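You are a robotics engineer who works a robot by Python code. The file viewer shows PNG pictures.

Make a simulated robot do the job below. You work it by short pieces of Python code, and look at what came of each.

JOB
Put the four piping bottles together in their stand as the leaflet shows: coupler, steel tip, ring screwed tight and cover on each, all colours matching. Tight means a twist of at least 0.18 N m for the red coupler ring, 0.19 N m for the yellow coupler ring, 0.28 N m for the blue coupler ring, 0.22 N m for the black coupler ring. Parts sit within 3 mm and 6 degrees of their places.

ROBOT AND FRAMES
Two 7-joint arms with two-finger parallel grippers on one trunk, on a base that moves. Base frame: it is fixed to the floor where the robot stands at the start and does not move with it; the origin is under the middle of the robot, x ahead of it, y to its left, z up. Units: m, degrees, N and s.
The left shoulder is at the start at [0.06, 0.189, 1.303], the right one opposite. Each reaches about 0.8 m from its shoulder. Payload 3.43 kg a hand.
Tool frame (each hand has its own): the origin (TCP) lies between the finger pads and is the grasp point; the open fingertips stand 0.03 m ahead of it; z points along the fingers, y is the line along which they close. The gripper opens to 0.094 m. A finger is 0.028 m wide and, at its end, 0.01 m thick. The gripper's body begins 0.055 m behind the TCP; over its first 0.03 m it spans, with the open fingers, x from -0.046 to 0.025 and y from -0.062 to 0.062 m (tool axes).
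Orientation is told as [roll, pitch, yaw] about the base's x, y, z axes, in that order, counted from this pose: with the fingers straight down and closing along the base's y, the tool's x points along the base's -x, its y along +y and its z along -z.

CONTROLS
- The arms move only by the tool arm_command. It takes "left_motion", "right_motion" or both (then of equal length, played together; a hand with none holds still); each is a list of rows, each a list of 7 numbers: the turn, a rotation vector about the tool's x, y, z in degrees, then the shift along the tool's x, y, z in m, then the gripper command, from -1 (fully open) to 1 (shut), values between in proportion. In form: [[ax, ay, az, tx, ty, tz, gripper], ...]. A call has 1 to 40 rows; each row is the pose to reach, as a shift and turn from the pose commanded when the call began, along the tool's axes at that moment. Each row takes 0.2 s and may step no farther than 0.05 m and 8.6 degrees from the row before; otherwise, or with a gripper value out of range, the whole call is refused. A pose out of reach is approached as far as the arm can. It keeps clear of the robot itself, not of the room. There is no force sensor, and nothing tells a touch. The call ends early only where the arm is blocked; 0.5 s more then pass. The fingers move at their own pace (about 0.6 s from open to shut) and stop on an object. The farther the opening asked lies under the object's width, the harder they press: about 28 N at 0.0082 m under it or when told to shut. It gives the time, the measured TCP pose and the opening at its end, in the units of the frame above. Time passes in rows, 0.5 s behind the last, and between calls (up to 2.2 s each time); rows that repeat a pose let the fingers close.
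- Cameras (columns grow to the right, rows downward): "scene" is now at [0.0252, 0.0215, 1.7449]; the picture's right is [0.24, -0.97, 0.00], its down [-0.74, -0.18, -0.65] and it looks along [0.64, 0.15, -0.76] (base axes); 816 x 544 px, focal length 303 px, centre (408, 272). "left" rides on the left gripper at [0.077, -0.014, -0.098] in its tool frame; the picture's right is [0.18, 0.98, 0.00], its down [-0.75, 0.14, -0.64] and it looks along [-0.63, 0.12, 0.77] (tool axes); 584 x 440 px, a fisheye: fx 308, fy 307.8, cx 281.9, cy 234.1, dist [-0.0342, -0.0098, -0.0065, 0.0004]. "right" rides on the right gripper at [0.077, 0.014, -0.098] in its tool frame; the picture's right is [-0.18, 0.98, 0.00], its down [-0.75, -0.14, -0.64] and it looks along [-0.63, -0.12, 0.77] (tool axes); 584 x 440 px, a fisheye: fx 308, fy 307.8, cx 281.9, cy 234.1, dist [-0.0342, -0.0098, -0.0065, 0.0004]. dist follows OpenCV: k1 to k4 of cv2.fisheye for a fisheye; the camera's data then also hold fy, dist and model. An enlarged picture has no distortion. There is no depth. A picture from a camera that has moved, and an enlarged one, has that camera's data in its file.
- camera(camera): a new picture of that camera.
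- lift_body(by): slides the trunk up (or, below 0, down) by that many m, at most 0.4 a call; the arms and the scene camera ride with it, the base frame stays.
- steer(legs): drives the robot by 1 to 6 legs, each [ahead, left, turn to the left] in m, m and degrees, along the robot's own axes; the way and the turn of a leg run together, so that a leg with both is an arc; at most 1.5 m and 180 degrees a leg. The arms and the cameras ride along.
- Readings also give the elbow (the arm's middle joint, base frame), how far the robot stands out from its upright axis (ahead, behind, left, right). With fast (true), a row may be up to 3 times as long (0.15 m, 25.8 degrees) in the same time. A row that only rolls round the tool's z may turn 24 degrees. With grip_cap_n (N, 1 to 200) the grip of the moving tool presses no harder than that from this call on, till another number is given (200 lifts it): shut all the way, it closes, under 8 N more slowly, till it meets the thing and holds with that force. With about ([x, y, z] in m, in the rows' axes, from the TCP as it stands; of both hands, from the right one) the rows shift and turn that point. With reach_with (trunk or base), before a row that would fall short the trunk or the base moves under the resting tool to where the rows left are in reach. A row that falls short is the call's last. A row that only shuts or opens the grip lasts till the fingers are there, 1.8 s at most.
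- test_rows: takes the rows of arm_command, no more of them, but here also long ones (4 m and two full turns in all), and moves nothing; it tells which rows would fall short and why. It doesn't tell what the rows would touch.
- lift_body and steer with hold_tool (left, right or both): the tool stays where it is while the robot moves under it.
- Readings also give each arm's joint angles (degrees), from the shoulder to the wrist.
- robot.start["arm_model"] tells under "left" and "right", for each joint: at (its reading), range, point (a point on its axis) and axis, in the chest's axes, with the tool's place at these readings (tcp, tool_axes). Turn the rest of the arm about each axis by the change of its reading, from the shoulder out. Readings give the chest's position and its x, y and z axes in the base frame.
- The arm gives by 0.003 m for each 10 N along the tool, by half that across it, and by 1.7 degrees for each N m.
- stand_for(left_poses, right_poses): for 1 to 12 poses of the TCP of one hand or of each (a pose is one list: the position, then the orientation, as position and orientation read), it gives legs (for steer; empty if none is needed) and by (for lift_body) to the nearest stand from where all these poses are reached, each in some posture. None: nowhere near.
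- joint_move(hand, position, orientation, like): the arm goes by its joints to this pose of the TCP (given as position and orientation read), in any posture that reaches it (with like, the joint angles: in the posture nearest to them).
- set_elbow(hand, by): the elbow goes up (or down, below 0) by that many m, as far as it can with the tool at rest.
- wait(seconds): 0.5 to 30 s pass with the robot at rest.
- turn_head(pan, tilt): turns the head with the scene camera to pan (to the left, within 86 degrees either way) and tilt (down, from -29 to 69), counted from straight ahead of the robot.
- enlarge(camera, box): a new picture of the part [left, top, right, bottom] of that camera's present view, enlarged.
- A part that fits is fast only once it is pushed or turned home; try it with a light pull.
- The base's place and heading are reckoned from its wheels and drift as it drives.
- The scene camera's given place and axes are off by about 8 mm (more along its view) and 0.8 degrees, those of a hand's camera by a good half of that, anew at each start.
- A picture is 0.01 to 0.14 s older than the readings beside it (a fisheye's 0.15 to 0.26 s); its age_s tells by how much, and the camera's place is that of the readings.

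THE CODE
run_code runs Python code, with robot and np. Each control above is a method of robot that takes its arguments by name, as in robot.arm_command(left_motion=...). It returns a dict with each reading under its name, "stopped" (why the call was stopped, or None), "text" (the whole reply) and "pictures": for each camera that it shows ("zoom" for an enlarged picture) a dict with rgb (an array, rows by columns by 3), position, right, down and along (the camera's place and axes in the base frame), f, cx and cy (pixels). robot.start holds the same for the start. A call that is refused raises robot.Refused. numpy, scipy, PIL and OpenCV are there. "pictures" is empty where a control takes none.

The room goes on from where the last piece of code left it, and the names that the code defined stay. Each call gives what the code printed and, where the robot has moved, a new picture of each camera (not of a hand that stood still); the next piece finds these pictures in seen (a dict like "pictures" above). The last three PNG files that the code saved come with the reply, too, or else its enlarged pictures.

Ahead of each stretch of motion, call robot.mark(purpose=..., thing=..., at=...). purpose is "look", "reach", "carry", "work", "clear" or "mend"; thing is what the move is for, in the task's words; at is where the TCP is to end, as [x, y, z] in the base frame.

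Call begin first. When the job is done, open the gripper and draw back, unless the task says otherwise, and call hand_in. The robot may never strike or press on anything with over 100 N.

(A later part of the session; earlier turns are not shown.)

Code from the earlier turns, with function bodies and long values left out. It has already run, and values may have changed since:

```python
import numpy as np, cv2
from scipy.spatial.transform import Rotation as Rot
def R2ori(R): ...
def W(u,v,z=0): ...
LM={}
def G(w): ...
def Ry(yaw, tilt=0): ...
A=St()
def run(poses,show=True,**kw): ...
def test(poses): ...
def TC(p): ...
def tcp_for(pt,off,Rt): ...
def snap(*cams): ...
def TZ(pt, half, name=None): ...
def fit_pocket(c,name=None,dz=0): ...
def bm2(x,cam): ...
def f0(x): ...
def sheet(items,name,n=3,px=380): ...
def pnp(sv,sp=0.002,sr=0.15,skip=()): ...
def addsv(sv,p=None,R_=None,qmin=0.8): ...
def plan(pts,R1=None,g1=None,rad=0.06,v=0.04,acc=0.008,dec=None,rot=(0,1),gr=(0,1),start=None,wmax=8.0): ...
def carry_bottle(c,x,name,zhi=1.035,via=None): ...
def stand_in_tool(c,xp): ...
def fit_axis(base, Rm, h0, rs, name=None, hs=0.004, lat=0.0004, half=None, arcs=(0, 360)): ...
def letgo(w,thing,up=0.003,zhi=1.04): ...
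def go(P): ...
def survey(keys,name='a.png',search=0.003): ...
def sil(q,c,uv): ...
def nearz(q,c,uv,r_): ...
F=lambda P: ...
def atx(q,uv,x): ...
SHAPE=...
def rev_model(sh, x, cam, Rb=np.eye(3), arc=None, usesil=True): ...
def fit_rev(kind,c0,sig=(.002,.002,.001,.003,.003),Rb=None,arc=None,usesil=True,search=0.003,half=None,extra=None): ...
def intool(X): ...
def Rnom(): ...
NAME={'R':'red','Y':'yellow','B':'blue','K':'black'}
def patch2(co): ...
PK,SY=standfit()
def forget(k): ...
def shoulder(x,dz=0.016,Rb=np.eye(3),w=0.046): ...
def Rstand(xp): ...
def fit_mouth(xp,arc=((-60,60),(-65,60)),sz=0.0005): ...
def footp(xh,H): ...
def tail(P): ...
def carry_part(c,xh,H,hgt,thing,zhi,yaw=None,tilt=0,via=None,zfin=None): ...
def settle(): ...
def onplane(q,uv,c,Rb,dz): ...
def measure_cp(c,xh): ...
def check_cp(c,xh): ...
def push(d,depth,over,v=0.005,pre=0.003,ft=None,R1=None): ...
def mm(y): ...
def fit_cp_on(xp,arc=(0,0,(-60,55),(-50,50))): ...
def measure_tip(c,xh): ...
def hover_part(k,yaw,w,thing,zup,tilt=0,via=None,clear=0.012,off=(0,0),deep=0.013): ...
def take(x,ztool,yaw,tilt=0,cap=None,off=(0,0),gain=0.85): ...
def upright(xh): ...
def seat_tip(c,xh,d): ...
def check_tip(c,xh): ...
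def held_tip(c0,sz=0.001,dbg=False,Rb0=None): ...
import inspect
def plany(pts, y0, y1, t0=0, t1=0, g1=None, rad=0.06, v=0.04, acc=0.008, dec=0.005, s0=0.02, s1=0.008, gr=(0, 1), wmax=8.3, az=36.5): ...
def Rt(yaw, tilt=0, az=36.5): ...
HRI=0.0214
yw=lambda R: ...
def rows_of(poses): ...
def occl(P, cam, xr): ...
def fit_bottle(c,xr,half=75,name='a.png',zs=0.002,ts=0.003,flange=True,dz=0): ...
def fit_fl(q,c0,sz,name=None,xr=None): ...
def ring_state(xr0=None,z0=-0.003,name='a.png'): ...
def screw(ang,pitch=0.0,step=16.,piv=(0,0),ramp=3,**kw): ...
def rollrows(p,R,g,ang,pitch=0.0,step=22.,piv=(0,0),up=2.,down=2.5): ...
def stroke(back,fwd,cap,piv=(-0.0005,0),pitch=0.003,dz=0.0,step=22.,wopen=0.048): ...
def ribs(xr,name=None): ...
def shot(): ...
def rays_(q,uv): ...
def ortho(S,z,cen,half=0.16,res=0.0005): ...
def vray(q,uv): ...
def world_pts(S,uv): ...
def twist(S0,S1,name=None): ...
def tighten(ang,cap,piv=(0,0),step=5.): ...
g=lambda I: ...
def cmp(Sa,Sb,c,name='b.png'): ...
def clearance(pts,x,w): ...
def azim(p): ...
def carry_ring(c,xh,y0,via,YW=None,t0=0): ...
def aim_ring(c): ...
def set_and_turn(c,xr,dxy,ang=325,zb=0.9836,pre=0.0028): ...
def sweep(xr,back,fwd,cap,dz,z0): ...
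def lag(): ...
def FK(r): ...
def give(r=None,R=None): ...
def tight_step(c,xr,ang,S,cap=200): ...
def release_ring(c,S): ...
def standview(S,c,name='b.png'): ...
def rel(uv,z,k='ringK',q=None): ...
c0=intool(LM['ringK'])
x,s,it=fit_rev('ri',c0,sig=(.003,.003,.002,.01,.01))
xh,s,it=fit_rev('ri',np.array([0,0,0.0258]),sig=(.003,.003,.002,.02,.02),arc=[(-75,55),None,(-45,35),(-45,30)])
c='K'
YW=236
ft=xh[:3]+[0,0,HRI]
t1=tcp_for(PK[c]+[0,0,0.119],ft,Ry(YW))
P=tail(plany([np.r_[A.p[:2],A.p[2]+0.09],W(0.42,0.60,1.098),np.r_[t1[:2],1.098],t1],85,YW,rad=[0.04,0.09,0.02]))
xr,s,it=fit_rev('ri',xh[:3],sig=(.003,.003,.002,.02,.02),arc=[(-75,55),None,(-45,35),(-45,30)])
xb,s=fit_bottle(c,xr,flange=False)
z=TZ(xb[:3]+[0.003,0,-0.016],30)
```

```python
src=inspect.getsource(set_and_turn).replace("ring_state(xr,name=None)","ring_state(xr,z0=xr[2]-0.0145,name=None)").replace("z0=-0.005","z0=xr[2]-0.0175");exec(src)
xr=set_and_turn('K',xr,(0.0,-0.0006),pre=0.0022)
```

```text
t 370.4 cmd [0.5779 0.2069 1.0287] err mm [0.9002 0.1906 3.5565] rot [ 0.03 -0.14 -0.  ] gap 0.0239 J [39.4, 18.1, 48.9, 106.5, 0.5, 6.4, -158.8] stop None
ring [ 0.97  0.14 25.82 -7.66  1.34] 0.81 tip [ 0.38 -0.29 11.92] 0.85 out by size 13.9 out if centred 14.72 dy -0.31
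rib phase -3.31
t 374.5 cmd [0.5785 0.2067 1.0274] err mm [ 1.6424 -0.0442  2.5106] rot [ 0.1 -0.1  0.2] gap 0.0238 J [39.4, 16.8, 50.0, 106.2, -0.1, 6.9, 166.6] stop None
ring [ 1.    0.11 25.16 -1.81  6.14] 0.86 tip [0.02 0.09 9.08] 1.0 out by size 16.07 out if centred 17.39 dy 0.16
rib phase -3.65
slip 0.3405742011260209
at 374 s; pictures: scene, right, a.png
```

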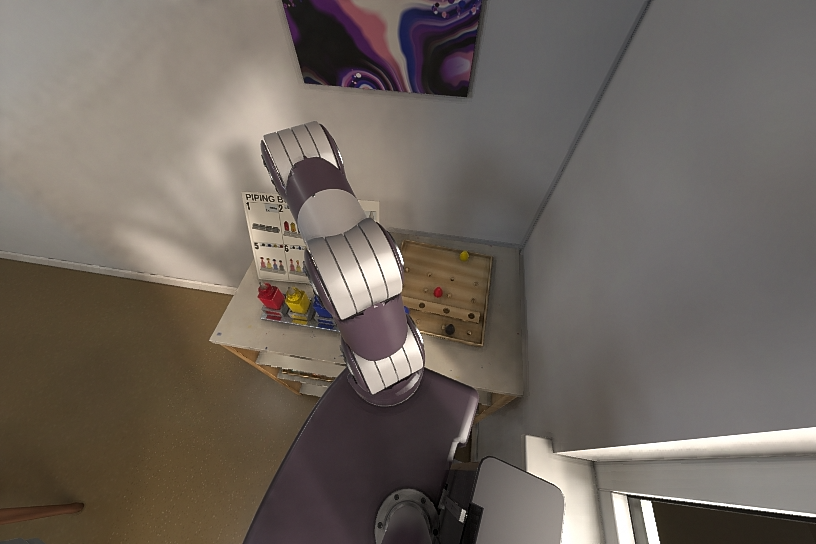

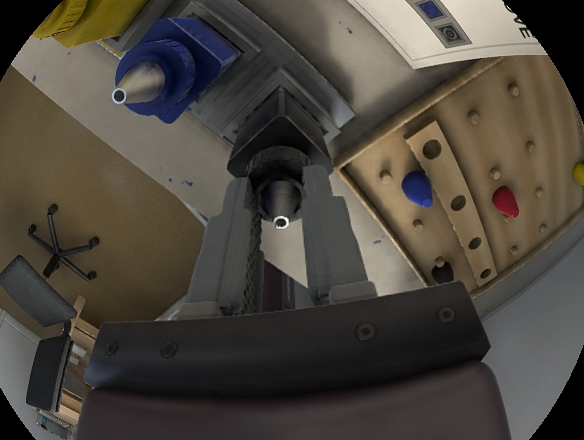

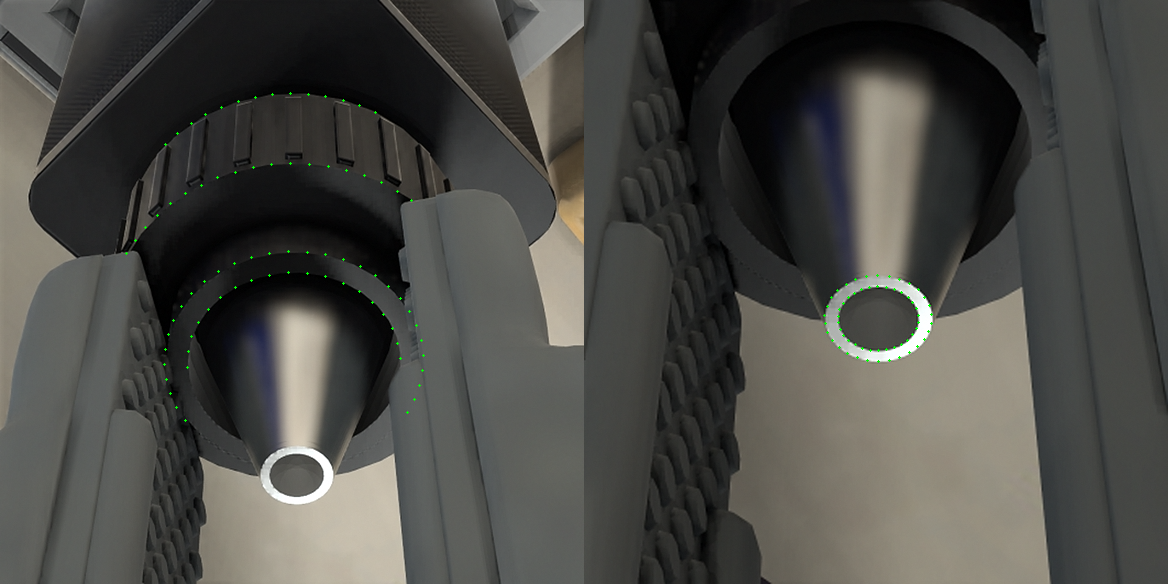

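```python
def stroke2(back,fwd,cap,shift,pitch=0.003):
    g=G(0.048);P=[(A.p,A.R,g)];U_=rollrows(A.p,A.R,g,-back,0,23.5,(0,0),1.5,2);n=len(U_)
    P+=[(p+np.array(shift)*np.clip((i-1)/(n-4),0,1),R,g_) for i,(p,R,g_) in enumerate(U_)]
    p,R,_=P[-1];P.append((p,R,g));P.append((p,R,1.0));P+=rollrows(p,R,1.0,fwd,pitch,22.,(0,0))
    t=test(P[:40])
    if 'every row' not in t: print(t);raise RuntimeError('reach')
    run(P,grip_cap_n=cap);snap()
sh=A.R@[0.0006,0,0];sh[2]=1.0150-A.p[2]
ph0=ribs(xr);stroke2(326,326,7,sh)
xr,xt=ring_state(np.array([0,0,0.012]),z0=-0.008);print('slip',((ph0+326-ribs(xr))+7.5)%15-7.5);out=(xr[2]-xt[2])*1000
assert 18.8<out<21.4
xr,out,sl=sweep(xr,326,326,7,max(0,0.012-xr[2]),-0.011)
```

```text
rib phase -3.68
t 383.3 cmd [0.5784 0.2073 1.0123] err mm [ 0.4528 -0.3441 -0.3833] rot [ 0.  -0.2 -0.1] gap 0.0366 J [39.2, 30.3, 33.3, 116.3, 115.0, -0.1, 51.8] stop None
ring [ 0.04  0.03 10.43 -3.3  11.44] 0.91 tip [-0.88 -0.16 -9.41] 0.97 out by size 19.84 out if centred 20.85 dy -0.01
rib phase 6.97
slip 0.35796292483172465
rib phase 6.99
35
t 392.0 cmd [0.5784 0.2073 1.0111] err mm [0.9528 0.0559 1.1587] rot [ 0.  -0.1 -0.1] gap 0.0367 J [39.3, 30.0, 36.6, 113.4, 109.2, -0.1, 57.6] stop None
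ring [ 0.55  0.07 12.85 -5.63  3.84] 0.94 tip [-0.33 -0.23 -9.57] 0.99 out by size 22.42 out if centred 23.39 dy -0.14
rib phase 2.67
slip mod 15 0.3194482115263213
at 392 s; pictures: scene, right, a.png
```

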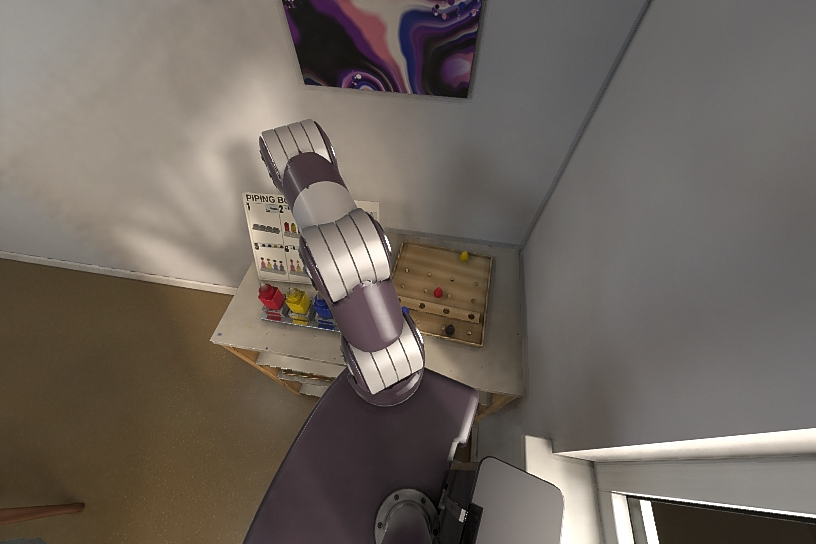

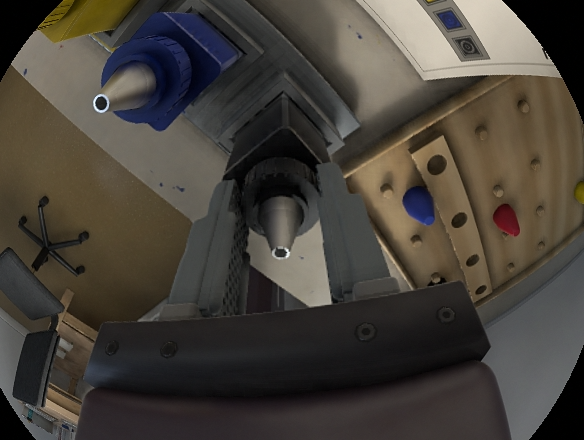

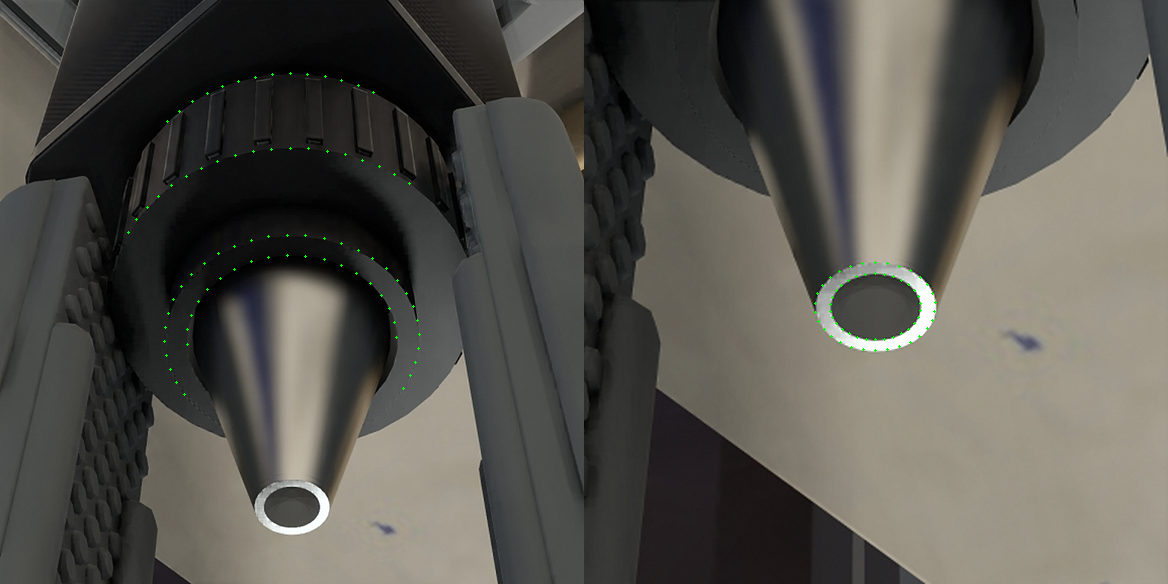

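```python
print([l for l in A.r['text'].split('\n') if 'allow' in l])
for ang in (100,130,150):
    P=rollrows(A.p,A.R,1.0,ang,0.003,20,(0,0));print(ang,test(P))
P=rollrows(A.p,A.R,1.0,135,0.003,20,(0,0));p,R,_=P[-1]
U_=rollrows(p,R,G(0.05),-260,0,23.5,(0,0),1.5,2);n=len(U_);U_=[(p+[0,0,0.066*(i+1)/n],R,g) for i,(p,R,g) in enumerate(U_)]
P2=plan([W(0.36,0.64,1.075),LM['covR']+[0,0,0.09],LM['covR']+[0,0,0.04]],Ry(36.5),start=U_[-1],v=0.045,acc=0.015)
print(len(P),len(U_),len(P2),R2ori(U_[-1][1]));print(test((P+U_+P2)[:40]))
```

```text
["right joints allow a turn about the tool's z of: [170.0, -360.0]"]
100 every row is in reach
130 every row is in reach
150 every row is in reach
9 12 14 [ 0.  0. 36.]
every row is in reach
at 392 s; pictures: scene
```

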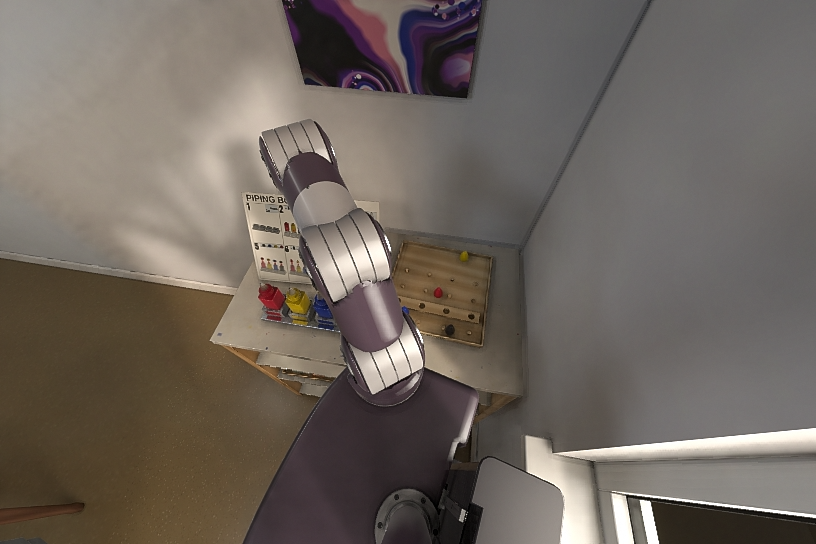

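```python
ph0=ribs(xr)
run(rollrows(A.p,A.R,1.0,100,0.003,20,(0,0)),grip_cap_n=10);snap();print(give())
xr,xt=ring_state(xr,z0=-0.011,name=None);ph=ribs(xr);print('slip',((ph0-ph)+1)%15-1)
ph0=ph;tighten(30,200,step=7.);print(give())
r=robot.wait(seconds=0.5);print(give(r));S1=shot()
xr,xt=ring_state(xr,z0=-0.011);ph=ribs(xr);print('slip',((ph0-ph)+1)%15-1)
standview(S1,'K')
```

```text
rib phase 2.65
t 393.7 cmd [0.5784 0.2073 1.0103] err mm [ 0.8528 -0.3441  0.5921] rot [ 0.18 -0.13  0.2 ] gap 0.0367 J [39.3, 29.0, 38.5, 112.2, 157.1, -0.1, 109.4] stop None
[ 0.1567 -0.0261  0.3165]
ring [ 0.37  0.03 13.22 -4.78  5.82] 0.92 tip [ -0.57  -0.32 -10.14] 1.0 out by size 23.36 out if centred 24.38 dy -0.17
rib phase 2.44
slip 0.2110946833726195
t 395.2 cmd [0.5784 0.2073 1.0103] err mm [ 0.5528 -0.3441  0.3921] rot [ 0.17 -0.27  0.9 ] gap 0.0361 J [39.1, 27.2, 41.4, 110.3, 164.6, -0.9, 131.4] stop None
[ 0.1498 -0.2271  1.0143]
[ 0.0529 -0.2021  0.5146]
ring [ 0.34  0.01 13.28 -3.26  5.81] 0.93 tip [ -0.55  -0.25 -10.29] 1.0 out by size 23.57 out if centred 24.54 dy -0.09
rib phase 2.1
slip 0.3432807573979475
at 396 s; pictures: scene, right, a.png, b.png
```

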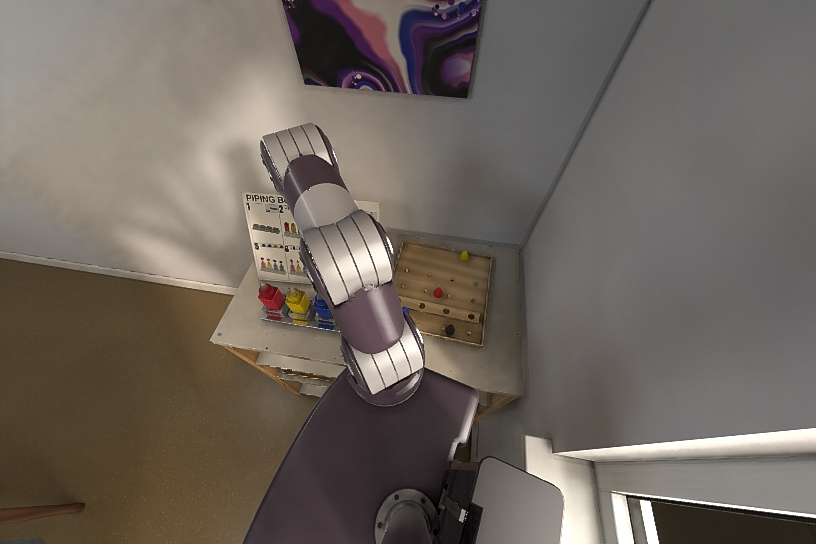

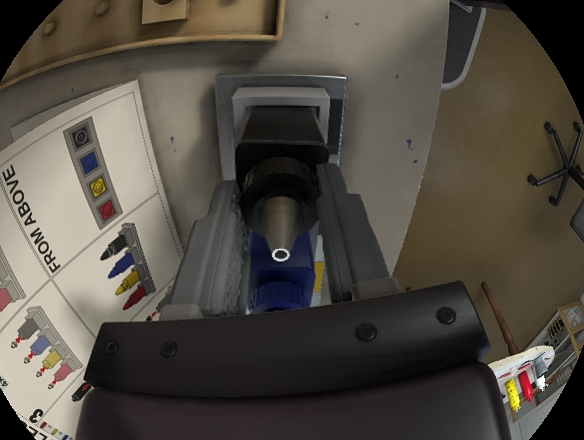

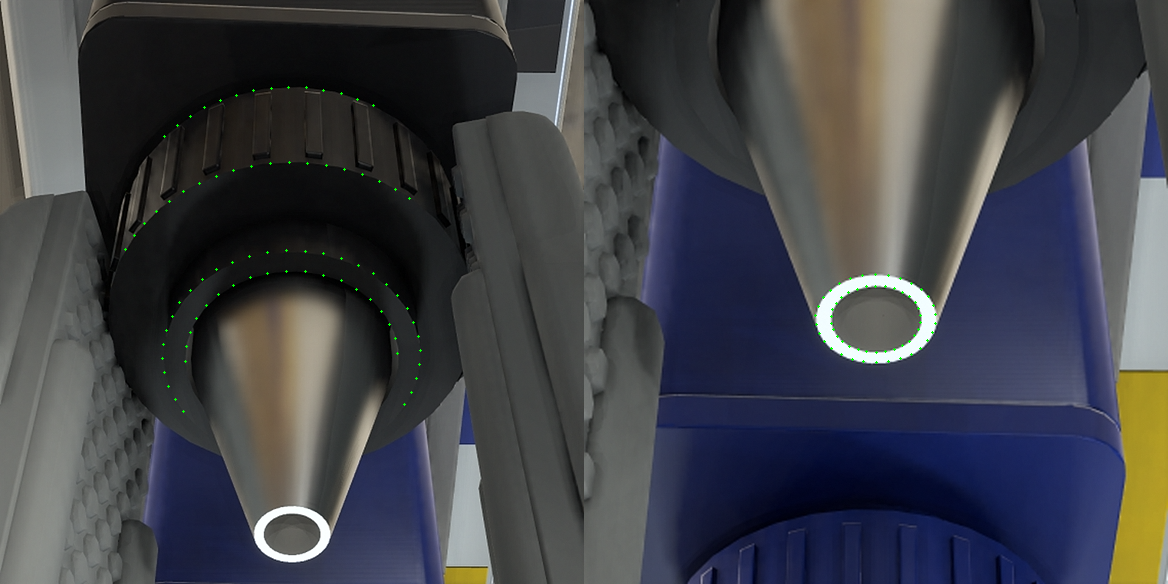

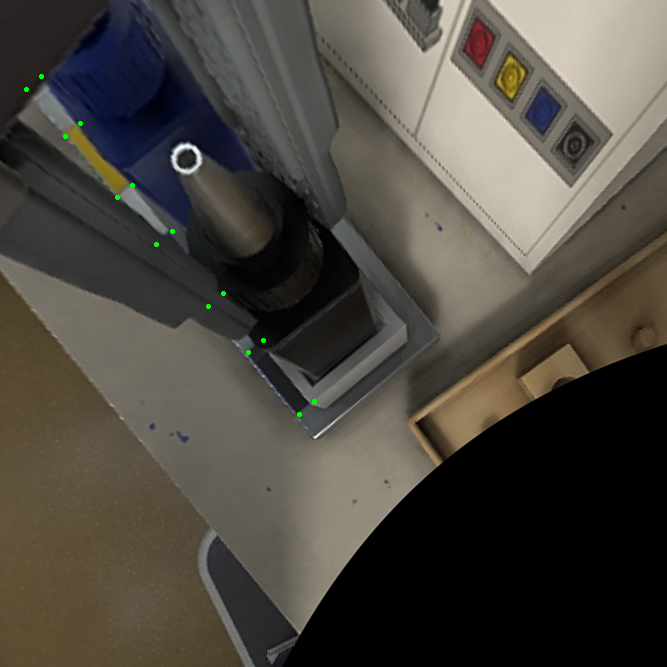

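```python
S4=release_ring('K',S1)
yk=R2ori(A.R)[2];print(yk)
k='covR';yaw=-30;R1=Ry(yaw);tg=LM[k]+[0,0,0.010+0.03]
back=(yaw-yk)%360;print(back)
U_=rollrows(A.p,A.R,A.g,-(back-40),0,23.,(0,0),1.5,1.2);n=len(U_);U_=[(p+[0,0,0.058*(i+1)/n],R,g) for i,(p,R,g) in enumerate(U_)]
st=U_[-1]
P2=tail(plan([np.r_[st[0][:2],1.078],W(0.36,0.63,1.078),tg+[0,0,0.055],tg],R1,G(0.044),start=st,rad=[0.01,0.08,0.035],rot=(0,0.5),gr=(0.2,0.7),acc=0.01))
P=U_+P2;print(len(U_),len(P),test(P))
```

```text
t 396.3 cmd [0.5784 0.2073 1.0103] err mm [0.0528 0.0559 0.6921] rot [ 0.03 -0.28 -0.1 ] gap 0.0502 J [39.2, 27.1, 41.9, 109.9, 164.9, -1.0, 132.0] stop None
hand moved vs order: mm [-0.27 -0.41 -0.84] deg [-0.08  -0.019 -0.582] +- 0.008 n 118 [22 17 79] med res 0.04
torque by pictures 0.34 by joints 0.59
141.00000000000006
188.99999999999994
7 26 right hand would fall short: row 7 (row 7: the arm can't take that pose from this posture; short by 0.009 m and 16.0 degrees; another posture of the arm reaches the last pose; with reach_with the robot looks for a place from which the rows are in reach)
at 396 s; pictures: scene, right
```

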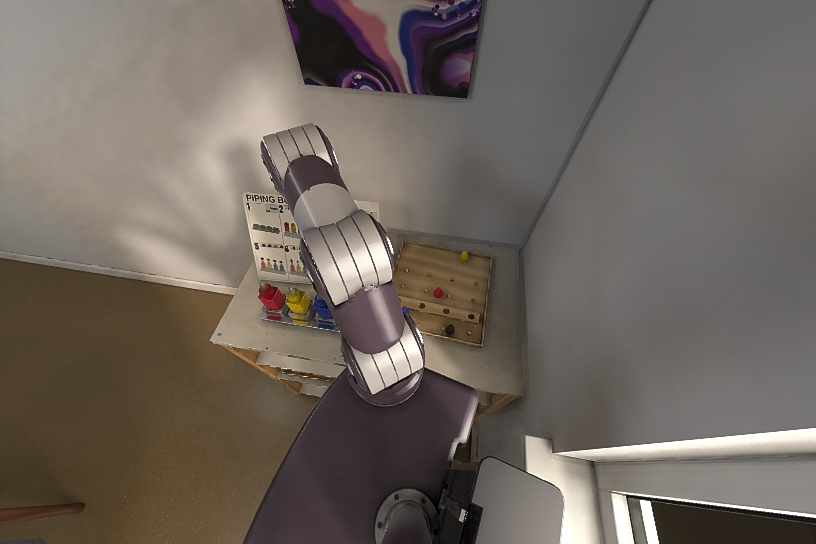

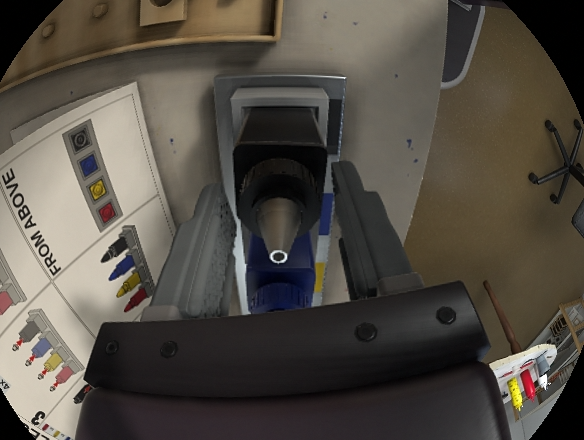

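```python
def exitpath(back,yaw,zr=0.058,pw=1.0):
    R1=Ry(yaw);U_=rollrows(A.p,A.R,A.g,-back,0,23.,(0,0),1.5,1.5);n=len(U_);U_=[(p+[0,0,zr*((i+1)/n)**pw],R,g) for i,(p,R,g) in enumerate(U_)]
    st=U_[-1]
    P2=tail(plan([np.r_[st[0][:2],1.078],W(0.36,0.63,1.078),tg+[0,0,0.055],tg],R1,G(0.044),start=st,rad=[0.01,0.08,0.035],rot=(0,0.5),gr=(0.2,0.7),acc=0.01))
    return U_+P2
for back,yaw in((189,-8.5),(210,-8.5),(240,36),(260,85),(280,85),(304,85)):
    for pw in(1,2):
        P=exitpath(back,yaw,0.058,pw);print(back,yaw,pw,len(P),test(P)[:130])
```

```text
189 -8.5 1 27 every row is in reach
189 -8.5 2 27 every row is in reach
210 -8.5 1 28 every row is in reach
210 -8.5 2 28 every row is in reach
240 36 1 30 every row is in reach
240 36 2 30 every row is in reach
260 85 1 32 every row is in reach
260 85 2 32 every row is in reach
280 85 1 31 every row is in reach
280 85 2 31 every row is in reach
304 85 1 32 every row is in reach
304 85 2 32 every row is in reach
at 396 s; pictures: scene
```

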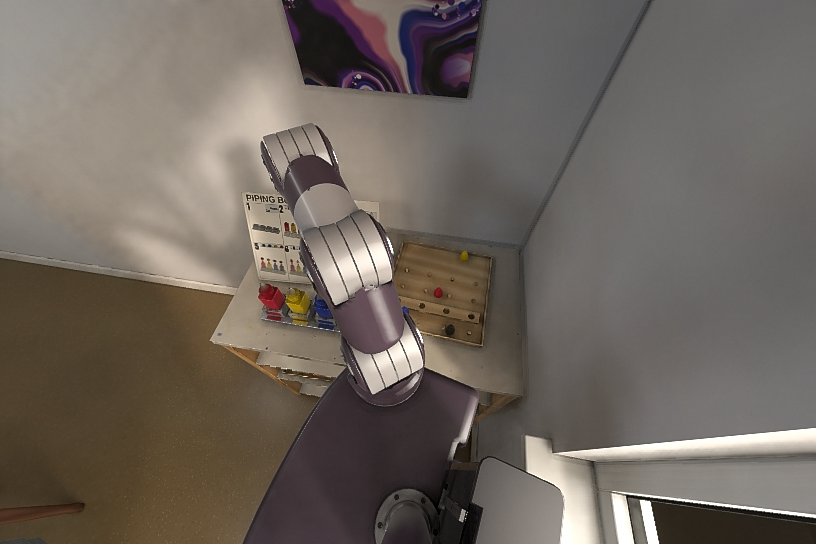

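```python
P=exitpath(265,85,0.058,1.5);print(test(P))
robot.mark(purpose='reach',thing='red cover',at=[float(LM[k][0]),float(LM[k][1]),0.898])
try:
    go(P)
except robot.Refused as e:
    print('refused',e);raise
settle()
c0=intool(LM['covR'])
x,s,it=fit_rev('co',c0,sig=(.003,.003,.002,.01,.01))
print(x*1000,s, A.p+A.R@x[:3])
sheet([it],'a.png',n=1,px=584)
```

```text
every row is in reach
refused row 2 steps farther than a row can; nothing moved
Traceback (most recent call last):
  File "code163", line 5, in <module>
    go(P)
    ~~^^^
  File "code55", line 9, in go
    run(P);snap()
    ~~~^^^
  File "code21", line 35, in run
    r=robot.arm_command(right_motion=rows_of(ch),**kw)
Refused: row 2 steps farther than a row can; nothing moved
at 396 s; pictures: scene
```

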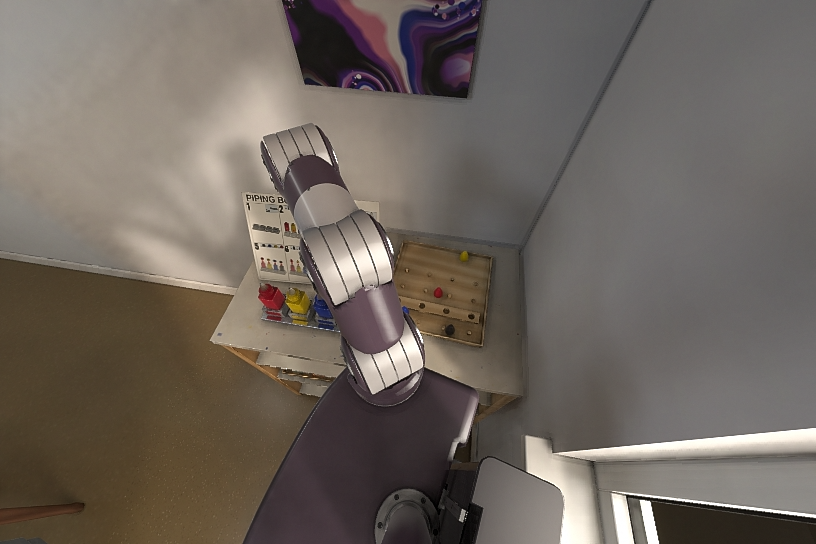

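```python
def exitpath(back,yaw):
    R1=Ry(yaw);U_=rollrows(A.p,A.R,A.g,-back,0,23.,(0,0),1.5,1.5);n=len(U_);U_=[(p+[0,0,0.001*(i+1)],R,g) for i,(p,R,g) in enumerate(U_)]
    st=U_[-1]
    P2=tail(plan([np.r_[st[0][:2],1.078],W(0.36,0.63,1.078),tg+[0,0,0.055],tg],R1,G(0.044),start=st,rad=[0.018,0.08,0.035],rot=(0,0.35),gr=(0.3,0.7),acc=0.006))
    return U_+P2
for b in (220,240,260):
    P=exitpath(b,85);print(b,len(P),test(P)[:120])
P=exitpath(250,85)
go(P);settle()
c0=intool(LM['covR'])
x,s,it=fit_rev('co',c0,sig=(.003,.003,.002,.01,.01))
print(x*1000,s, A.p+A.R@x[:3])
sheet([it],'a.png',n=1,px=584)
```

```text
Traceback (most recent call last):
  File "code164", line 8, in <module>
    P=exitpath(b,85);print(b,len(P),test(P)[:120])
                                    ~~~~^^^
  File "code21", line 44, in test
    return robot.test_rows(right_motion=rows_of(poses))['text']
           ~~~~~~~~~~~~~~~^^^^^^^^^^^^^^^^^^^^^^^^^^^^^
Refused: the rows must be a list of 1 to 40 entries
at 396 s; pictures: none, as the robot has not moved
```

```python
def exitpath(back,yaw):
    U_=rollrows(A.p,A.R,A.g,-back,0,23.,(0,0),1.5,1.5);n=len(U_);U_=[(p+[0,0,0.001*(i+1)],R,g) for i,(p,R,g) in enumerate(U_)]
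    st=U_[-1];y0=yk+back-360
    P2=tail(plan([np.r_[st[0][:2],1.078],W(0.36,0.63,1.078),tg+[0,0,0.055],tg],None,G(0.044),start=st,rad=[0.018,0.08,0.035],gr=(0.3,0.7),acc=0.006))
    return U_+[(p,Ry(min(yaw,y0+8.2*(i+1))),g) for i,(p,R,g) in enumerate(P2)]
for b in (220,240,260):
    P=exitpath(b,85);print(b,len(P),test(P)[:120])
P=exitpath(245,85)
go(P);settle()
c0=intool(LM['covR'])
x,s,it=fit_rev('co',c0,sig=(.003,.003,.002,.01,.01))
print(x*1000,s, A.p+A.R@x[:3])
sheet([it],'a.png',n=1,px=584)
```

```text
220 31 every row is in reach
240 32 every row is in reach
260 32 every row is in reach
t 403.2 cmd [0.8425 0.109  0.941 ] err mm [ 2.3782  0.8051 -0.3005] rot [ 0.2  -0.02 -0.  ] gap 0.0448 J [89.4, 68.0, -4.7, 111.5, 0.2, 5.1, -57.6] stop None
[  0.3182   1.9661  38.1908 -10.0699   2.1657] 0.7245508982035928 [0.8405 0.1088 0.9028]
at 404 s; pictures: scene, right, a.png
```

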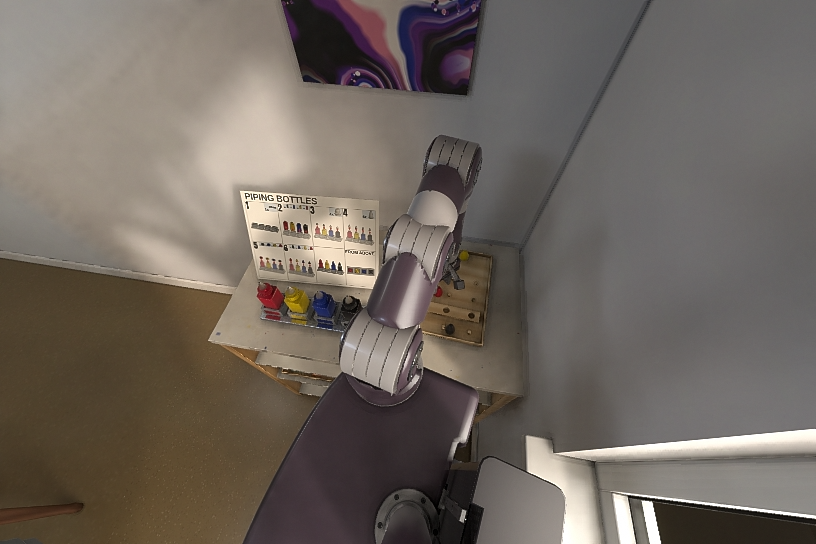

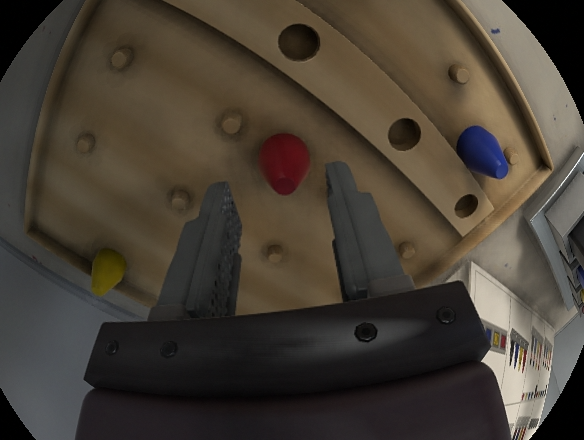

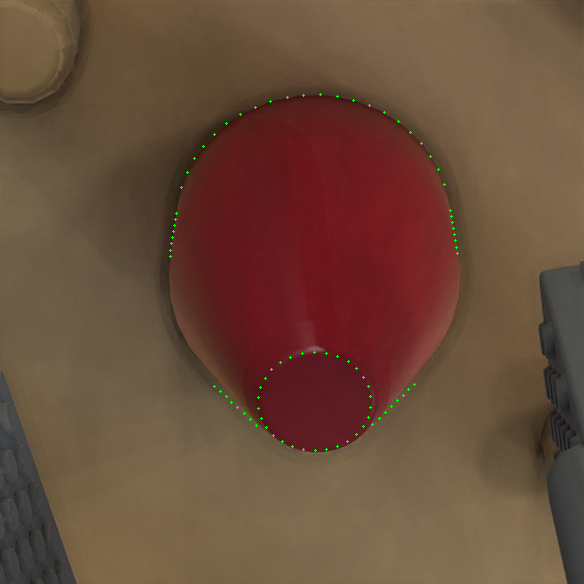

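```python
SHAPE['co']={'circ':[(0.0052,0,180),(0.015,0.0365,70)],'sil':[(0.015,0.0235,0.015,0.0365)],'H':0.0365}
x,s,it=fit_rev('co',x[:3],sig=(.003,.003,.002,.003,.003));print(x*1000,s)
print('peg1 model',(intool(W(0.422,0.714,0.871))-x[:3])*1000, 'peg edge seen',onplane(it[0],(537,450),x[:3],np.eye(3),0.033))
cl=clearance([((232,125),0.0295,5.5),((274,254),0.0295,5.5),((330,100),0.0275,0),((360,128),0.0275,0),((300,78),0.0275,0)],x,0.044)
assert cl>3
take(x,-0.0028,85,cap=200)
xh,s,it=fit_rev('co',np.array([0,0,-0.0028]),sig=(.003,.003,.002,.02,.02),arc=[None,(-45,30)],usesil=False)
print(xh*1000,s);sheet([it],'a.png',n=1,px=584)
```

```text
[ 0.5105  2.0294 37.6885 -9.136   0.6381] 0.8888888888888888
peg1 model [-32.1909  26.403   32.3121] peg edge seen [-31.5  23.9  33. ]
[ 28.3 -23.7  29.5] clear 8.8
[-70.3 -20.6  29.5] clear 50.8
[33.1 31.  27.5] clear 19.1
[14.5 45.8 27.5] clear 13.8
[47.7 17.5 27.5] clear 33.7
t 406.9 cmd [0.8408 0.1087 0.9005] err mm [ 1.8344 -1.4129  0.8879] rot [-0.1   0.01  0.1 ] gap 0.0296 J [89.3, 74.2, -3.3, 106.2, -1.6, 2.9, -55.7] stop None
[  0.1806  -0.4854  -2.9185 -25.9701 -10.8694] 0.8795180722891566
at 407 s; pictures: scene, right, a.png
```

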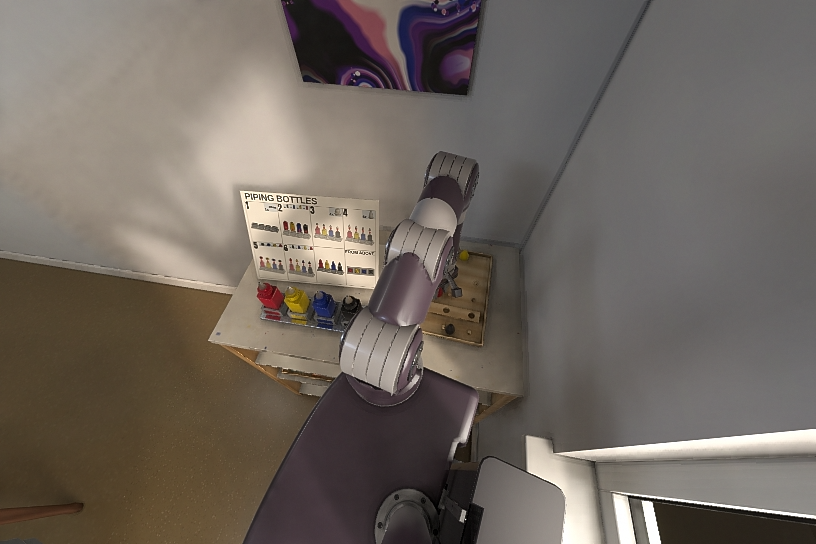

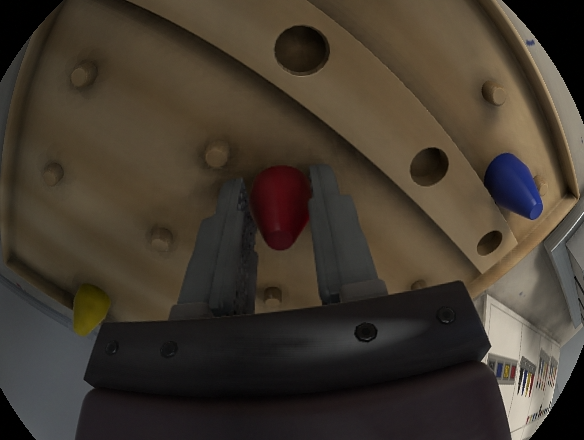

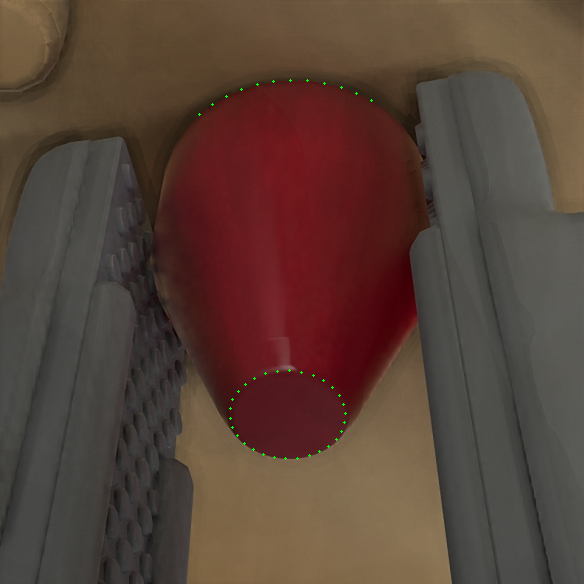

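```python
HCO=0.0365;HRT=0.0895  # ring top over the pocket rim
def carry_cover(c,xh,y0,via,y1=SY,t0=0,Rh=np.eye(3)):
    R1=Ry(y1)@Rh.T;ft=xh[:3]+Rh[:,2]*HCO;t1=tcp_for(PK[c]+[0,0,0.117],ft,R1);zt=t1[2]+0.025
    P=tail(plan([np.r_[A.p[:2],A.p[2]+0.08]]+[np.r_[v_[:2],zt] for v_ in via]+[np.r_[t1[:2],zt],t1],R1,rad=[0.03]+[0.09]*len(via)+[0.02],rot=(0.1,0.85)))
    robot.mark(purpose='carry',thing=NAME[c]+' cover onto the '+NAME[c]+' bottle',at=[float(t1[0]),float(t1[1]),float(t1[2]-0.033)])
    go(P);settle()
def aim_cover(c,x0,Rh=np.eye(3)):
    xh,s,it=fit_rev('co',x0[:3],sig=(.003,.003,.001,.02,.02),Rb=Rh,arc=[None,(-48,35)],usesil=False);print('cover',xh*1000,round(s,2))
    c0=intool(PK[c]+[0,0,HRT])
    xr,s,it2=fit_rev('ri',c0,sig=(.003,.003,.002,.002,.002),Rb=Rnom(),arc=[(-70,70),(-60,60),(-85,85),(-50,50)],search=0.004);print('ring',xr*1000,round(s,2),'vs model',(xr[:3]-c0)*1000)
    sheet([it,it2],'a.png',n=2,px=584)
    ft=xh[:3]+Rot.from_rotvec([xh[3],xh[4],0]).apply(Rh[:,2]*HCO);d=xr[:3]-ft;print('foot',ft*1000,'d tool',d*1000,'d world',A.R@d*1000)
    return xh,xr,d
carry_cover('R',xh,85,[W(0.34,0.62,0)])
xh,xr,d=aim_cover('R',xh)
```

```text
t 413.1 cmd [0.4147 0.4023 1.0569] err mm [-0.1484 -0.4064  0.5613] rot [-0.01 -0.14  0.34] gap 0.0296 J [14.3, 60.3, -9.4, 92.1, -0.2, 37.0, 62.5] stop None
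cover [  0.1282  -0.3276  -2.9776 -19.3225 -12.1725] 0.84
ring [ 0.4524  0.4239 58.9683 -0.0822  9.1064] 0.9 vs model [ 0.2718  0.9093 -2.1132]
foot [-0.316   0.3776 33.5129] d tool [ 0.7684  0.0463 25.4555] d world [ -0.6171  -0.4602 -25.4555]
at 414 s; pictures: scene, right, a.png
```

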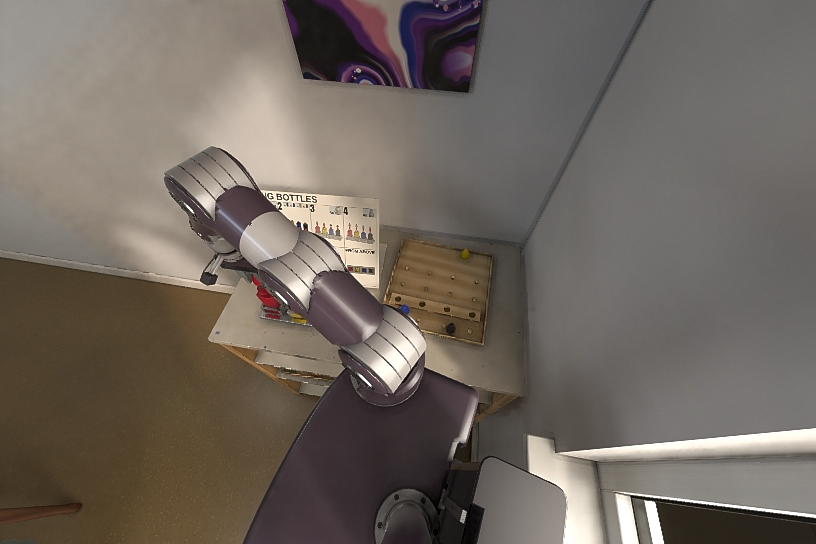

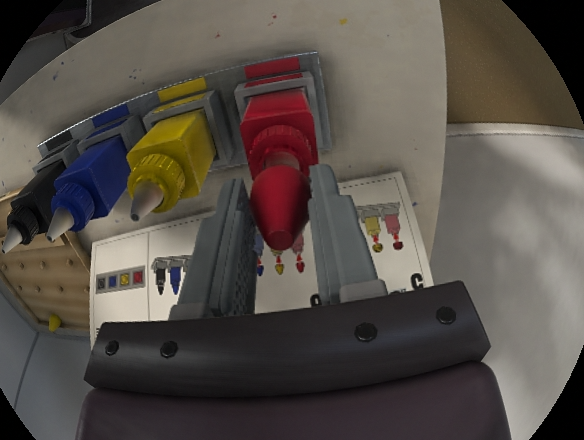

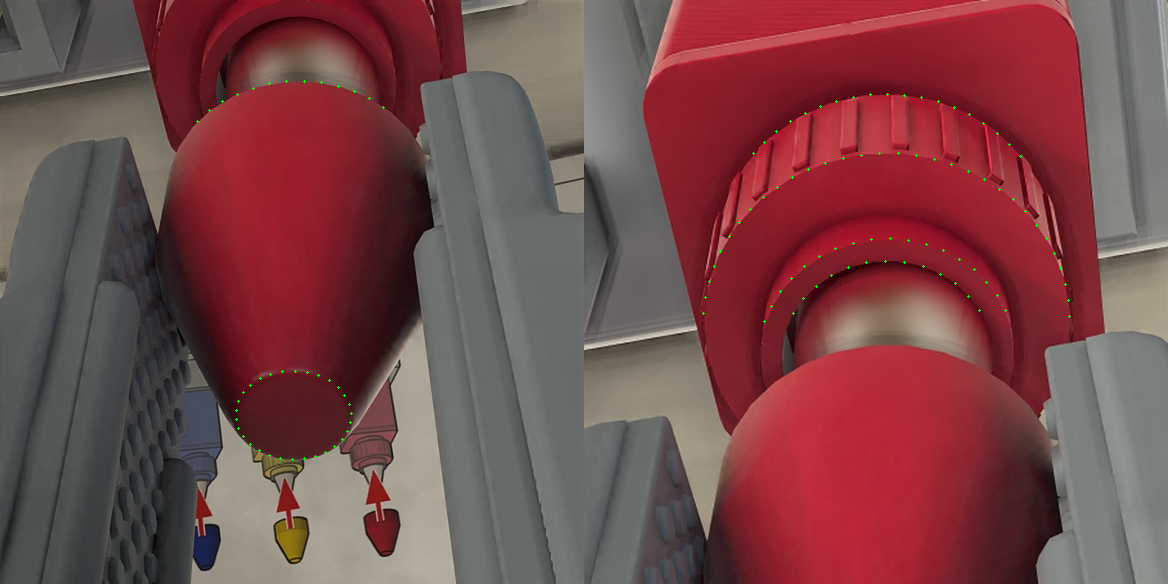

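```python
def press_cover(c,d,over=0.0045):
    dw=A.R@d;p0=A.p+np.r_[dw[:2],0];gap=-dw[2]
    P=plan([p0+[0,0,-0.01],p0+[0,0,-gap+0.003]],v=0.009,acc=0.003,dec=0.004,rad=0.004)
    L=0.003+0.0057+over;n=int(np.ceil(L/0.0025));pe=P[-1][0]
    P+=[(pe-[0,0,L*(i+1)/n],A.R,1.0) for i in range(n)]
    go(P);settle()
def cover_state(c,xh,Rh=np.eye(3),name='a.png'):
    xh2,s,it=fit_rev('co',xh[:3],sig=(.003,.003,.002,.02,.02),Rb=Rh,arc=[None,(-48,35)],usesil=False)
    ft=xh2[:3]+Rot.from_rotvec([xh2[3],xh2[4],0]).apply(Rh[:,2]*HCO)
    xr,s2,it2=fit_rev('ri',ft-Rnom()[:,2]*0.0057,sig=(.0003,.0003,.004,.002,.002),Rb=Rnom(),arc=[0,0,(-60,50),(-50,45)],search=0.001)
    print('cover',(xh2*1000).round(1),round(s,2),'ring',(xr*1000).round(1),round(s2,2),'gap',round((xr[2]+0.0057-ft[2])*1000,2))
    sheet([it,it2],name,n=2,px=584);return xh2,xr
press_cover('R',np.array([0.0005,0.0,d[2]]))
xh2,xr2=cover_state('R',xh)
z=TZ([0.013,0,0.034],22,'b.png')
```

```text
t 416.1 cmd [0.4144 0.402  1.0213] err mm [-0.2663 -1.284   5.2167] rot [-0.01 -0.14  0.34] gap 0.0296 J [14.2, 64.0, -8.0, 89.8, -0.2, 34.2, 62.6] stop None
cover [-0.2 -0.1 -2.8 -3.6 -9.4] 0.88 ring [-0.6  0.2 28.4 -0.1  5.8] 0.97 gap 0.39
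at 417 s; pictures: scene, right, a.png, b.png
```

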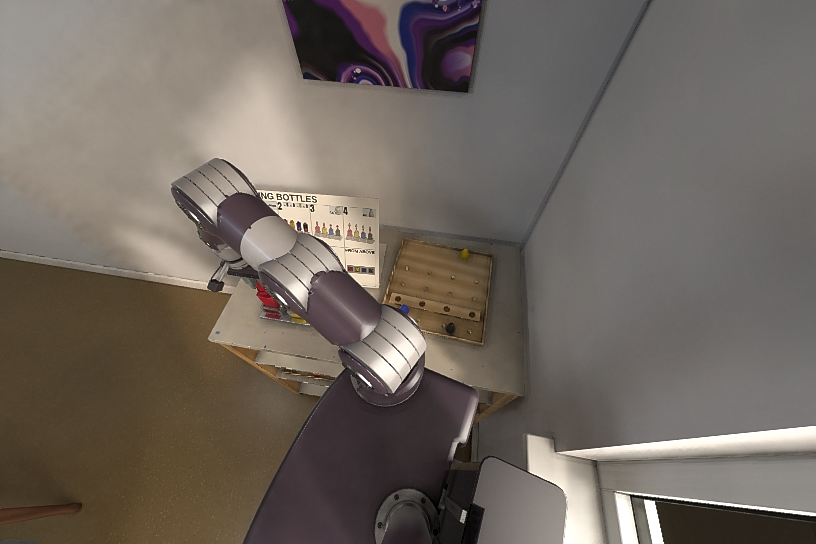

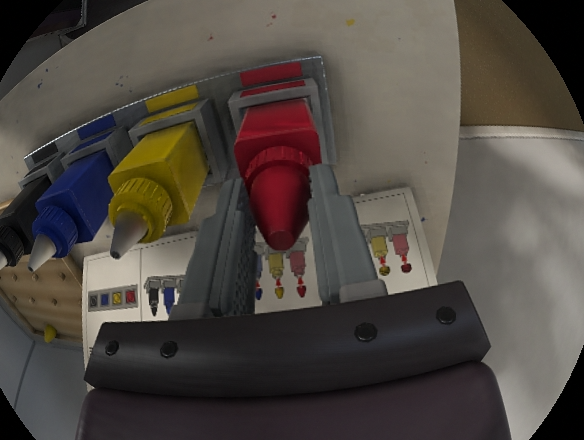

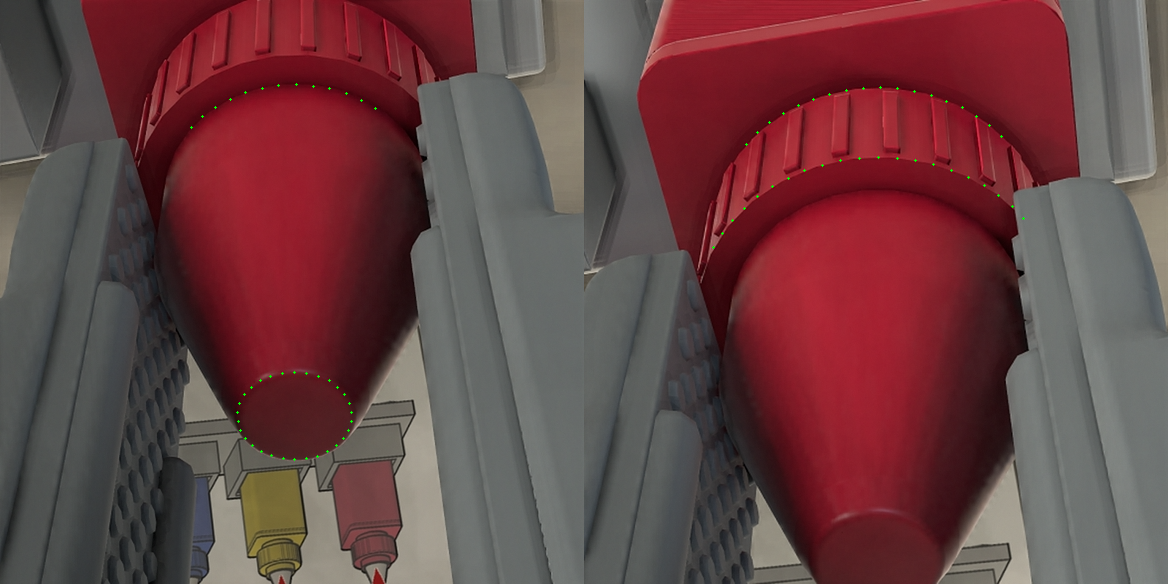

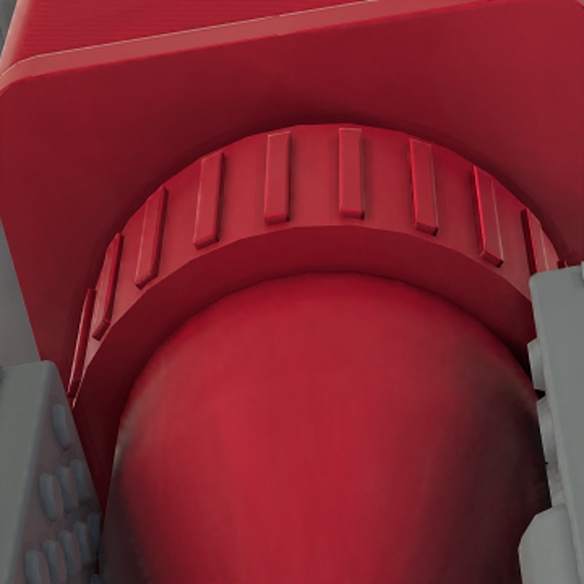

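```python
robot.mark(purpose='work',thing='light pull on the red cover',at=[float(A.p[0]),float(A.p[1]),float(A.p[2]+0.0075)])
xp0,_=fit_pocket('R',None,0.002)
pz=A.p.copy()
run([(pz+[0,0,0.003],A.R,1.),(pz+[0,0,0.006],A.R,1.),(pz+[0,0,0.0075],A.R,1.)]);settle()
xh3,xr3=cover_state('R',xh2)
xp1,_=fit_pocket('R',None,0.0);print('hand rose',(xp1-xp0)[:3]*1000)
```

```text
pocket in tool [ -0.3867   0.1743 117.5998] vs model [-0.0673  0.6597  2.6737] [-0.0021  0.004   0.4162] 0.9387755102040817
t 417.4 cmd [0.4144 0.402  1.0288] err mm [ 0.3337 -0.984  -0.0833] rot [-0.15 -0.13  0.34] gap 0.0296 J [14.3, 63.4, -7.9, 90.4, 0.0, 34.3, 62.3] stop None
cover [-0.4 -0.1 -2.7 -3.7 -5.4] 0.85 ring [-0.6  0.2 28.5 -9.3  9.1] 0.99 gap 0.34
pocket in tool [ -0.2145   0.9856 119.9836] vs model [ 0.1049  1.471  -2.4425] [-0.0023  0.0035  0.4572] 0.9285714285714286
hand rose [0.1722 0.8113 2.3838]
at 418 s; pictures: scene, a.png
```

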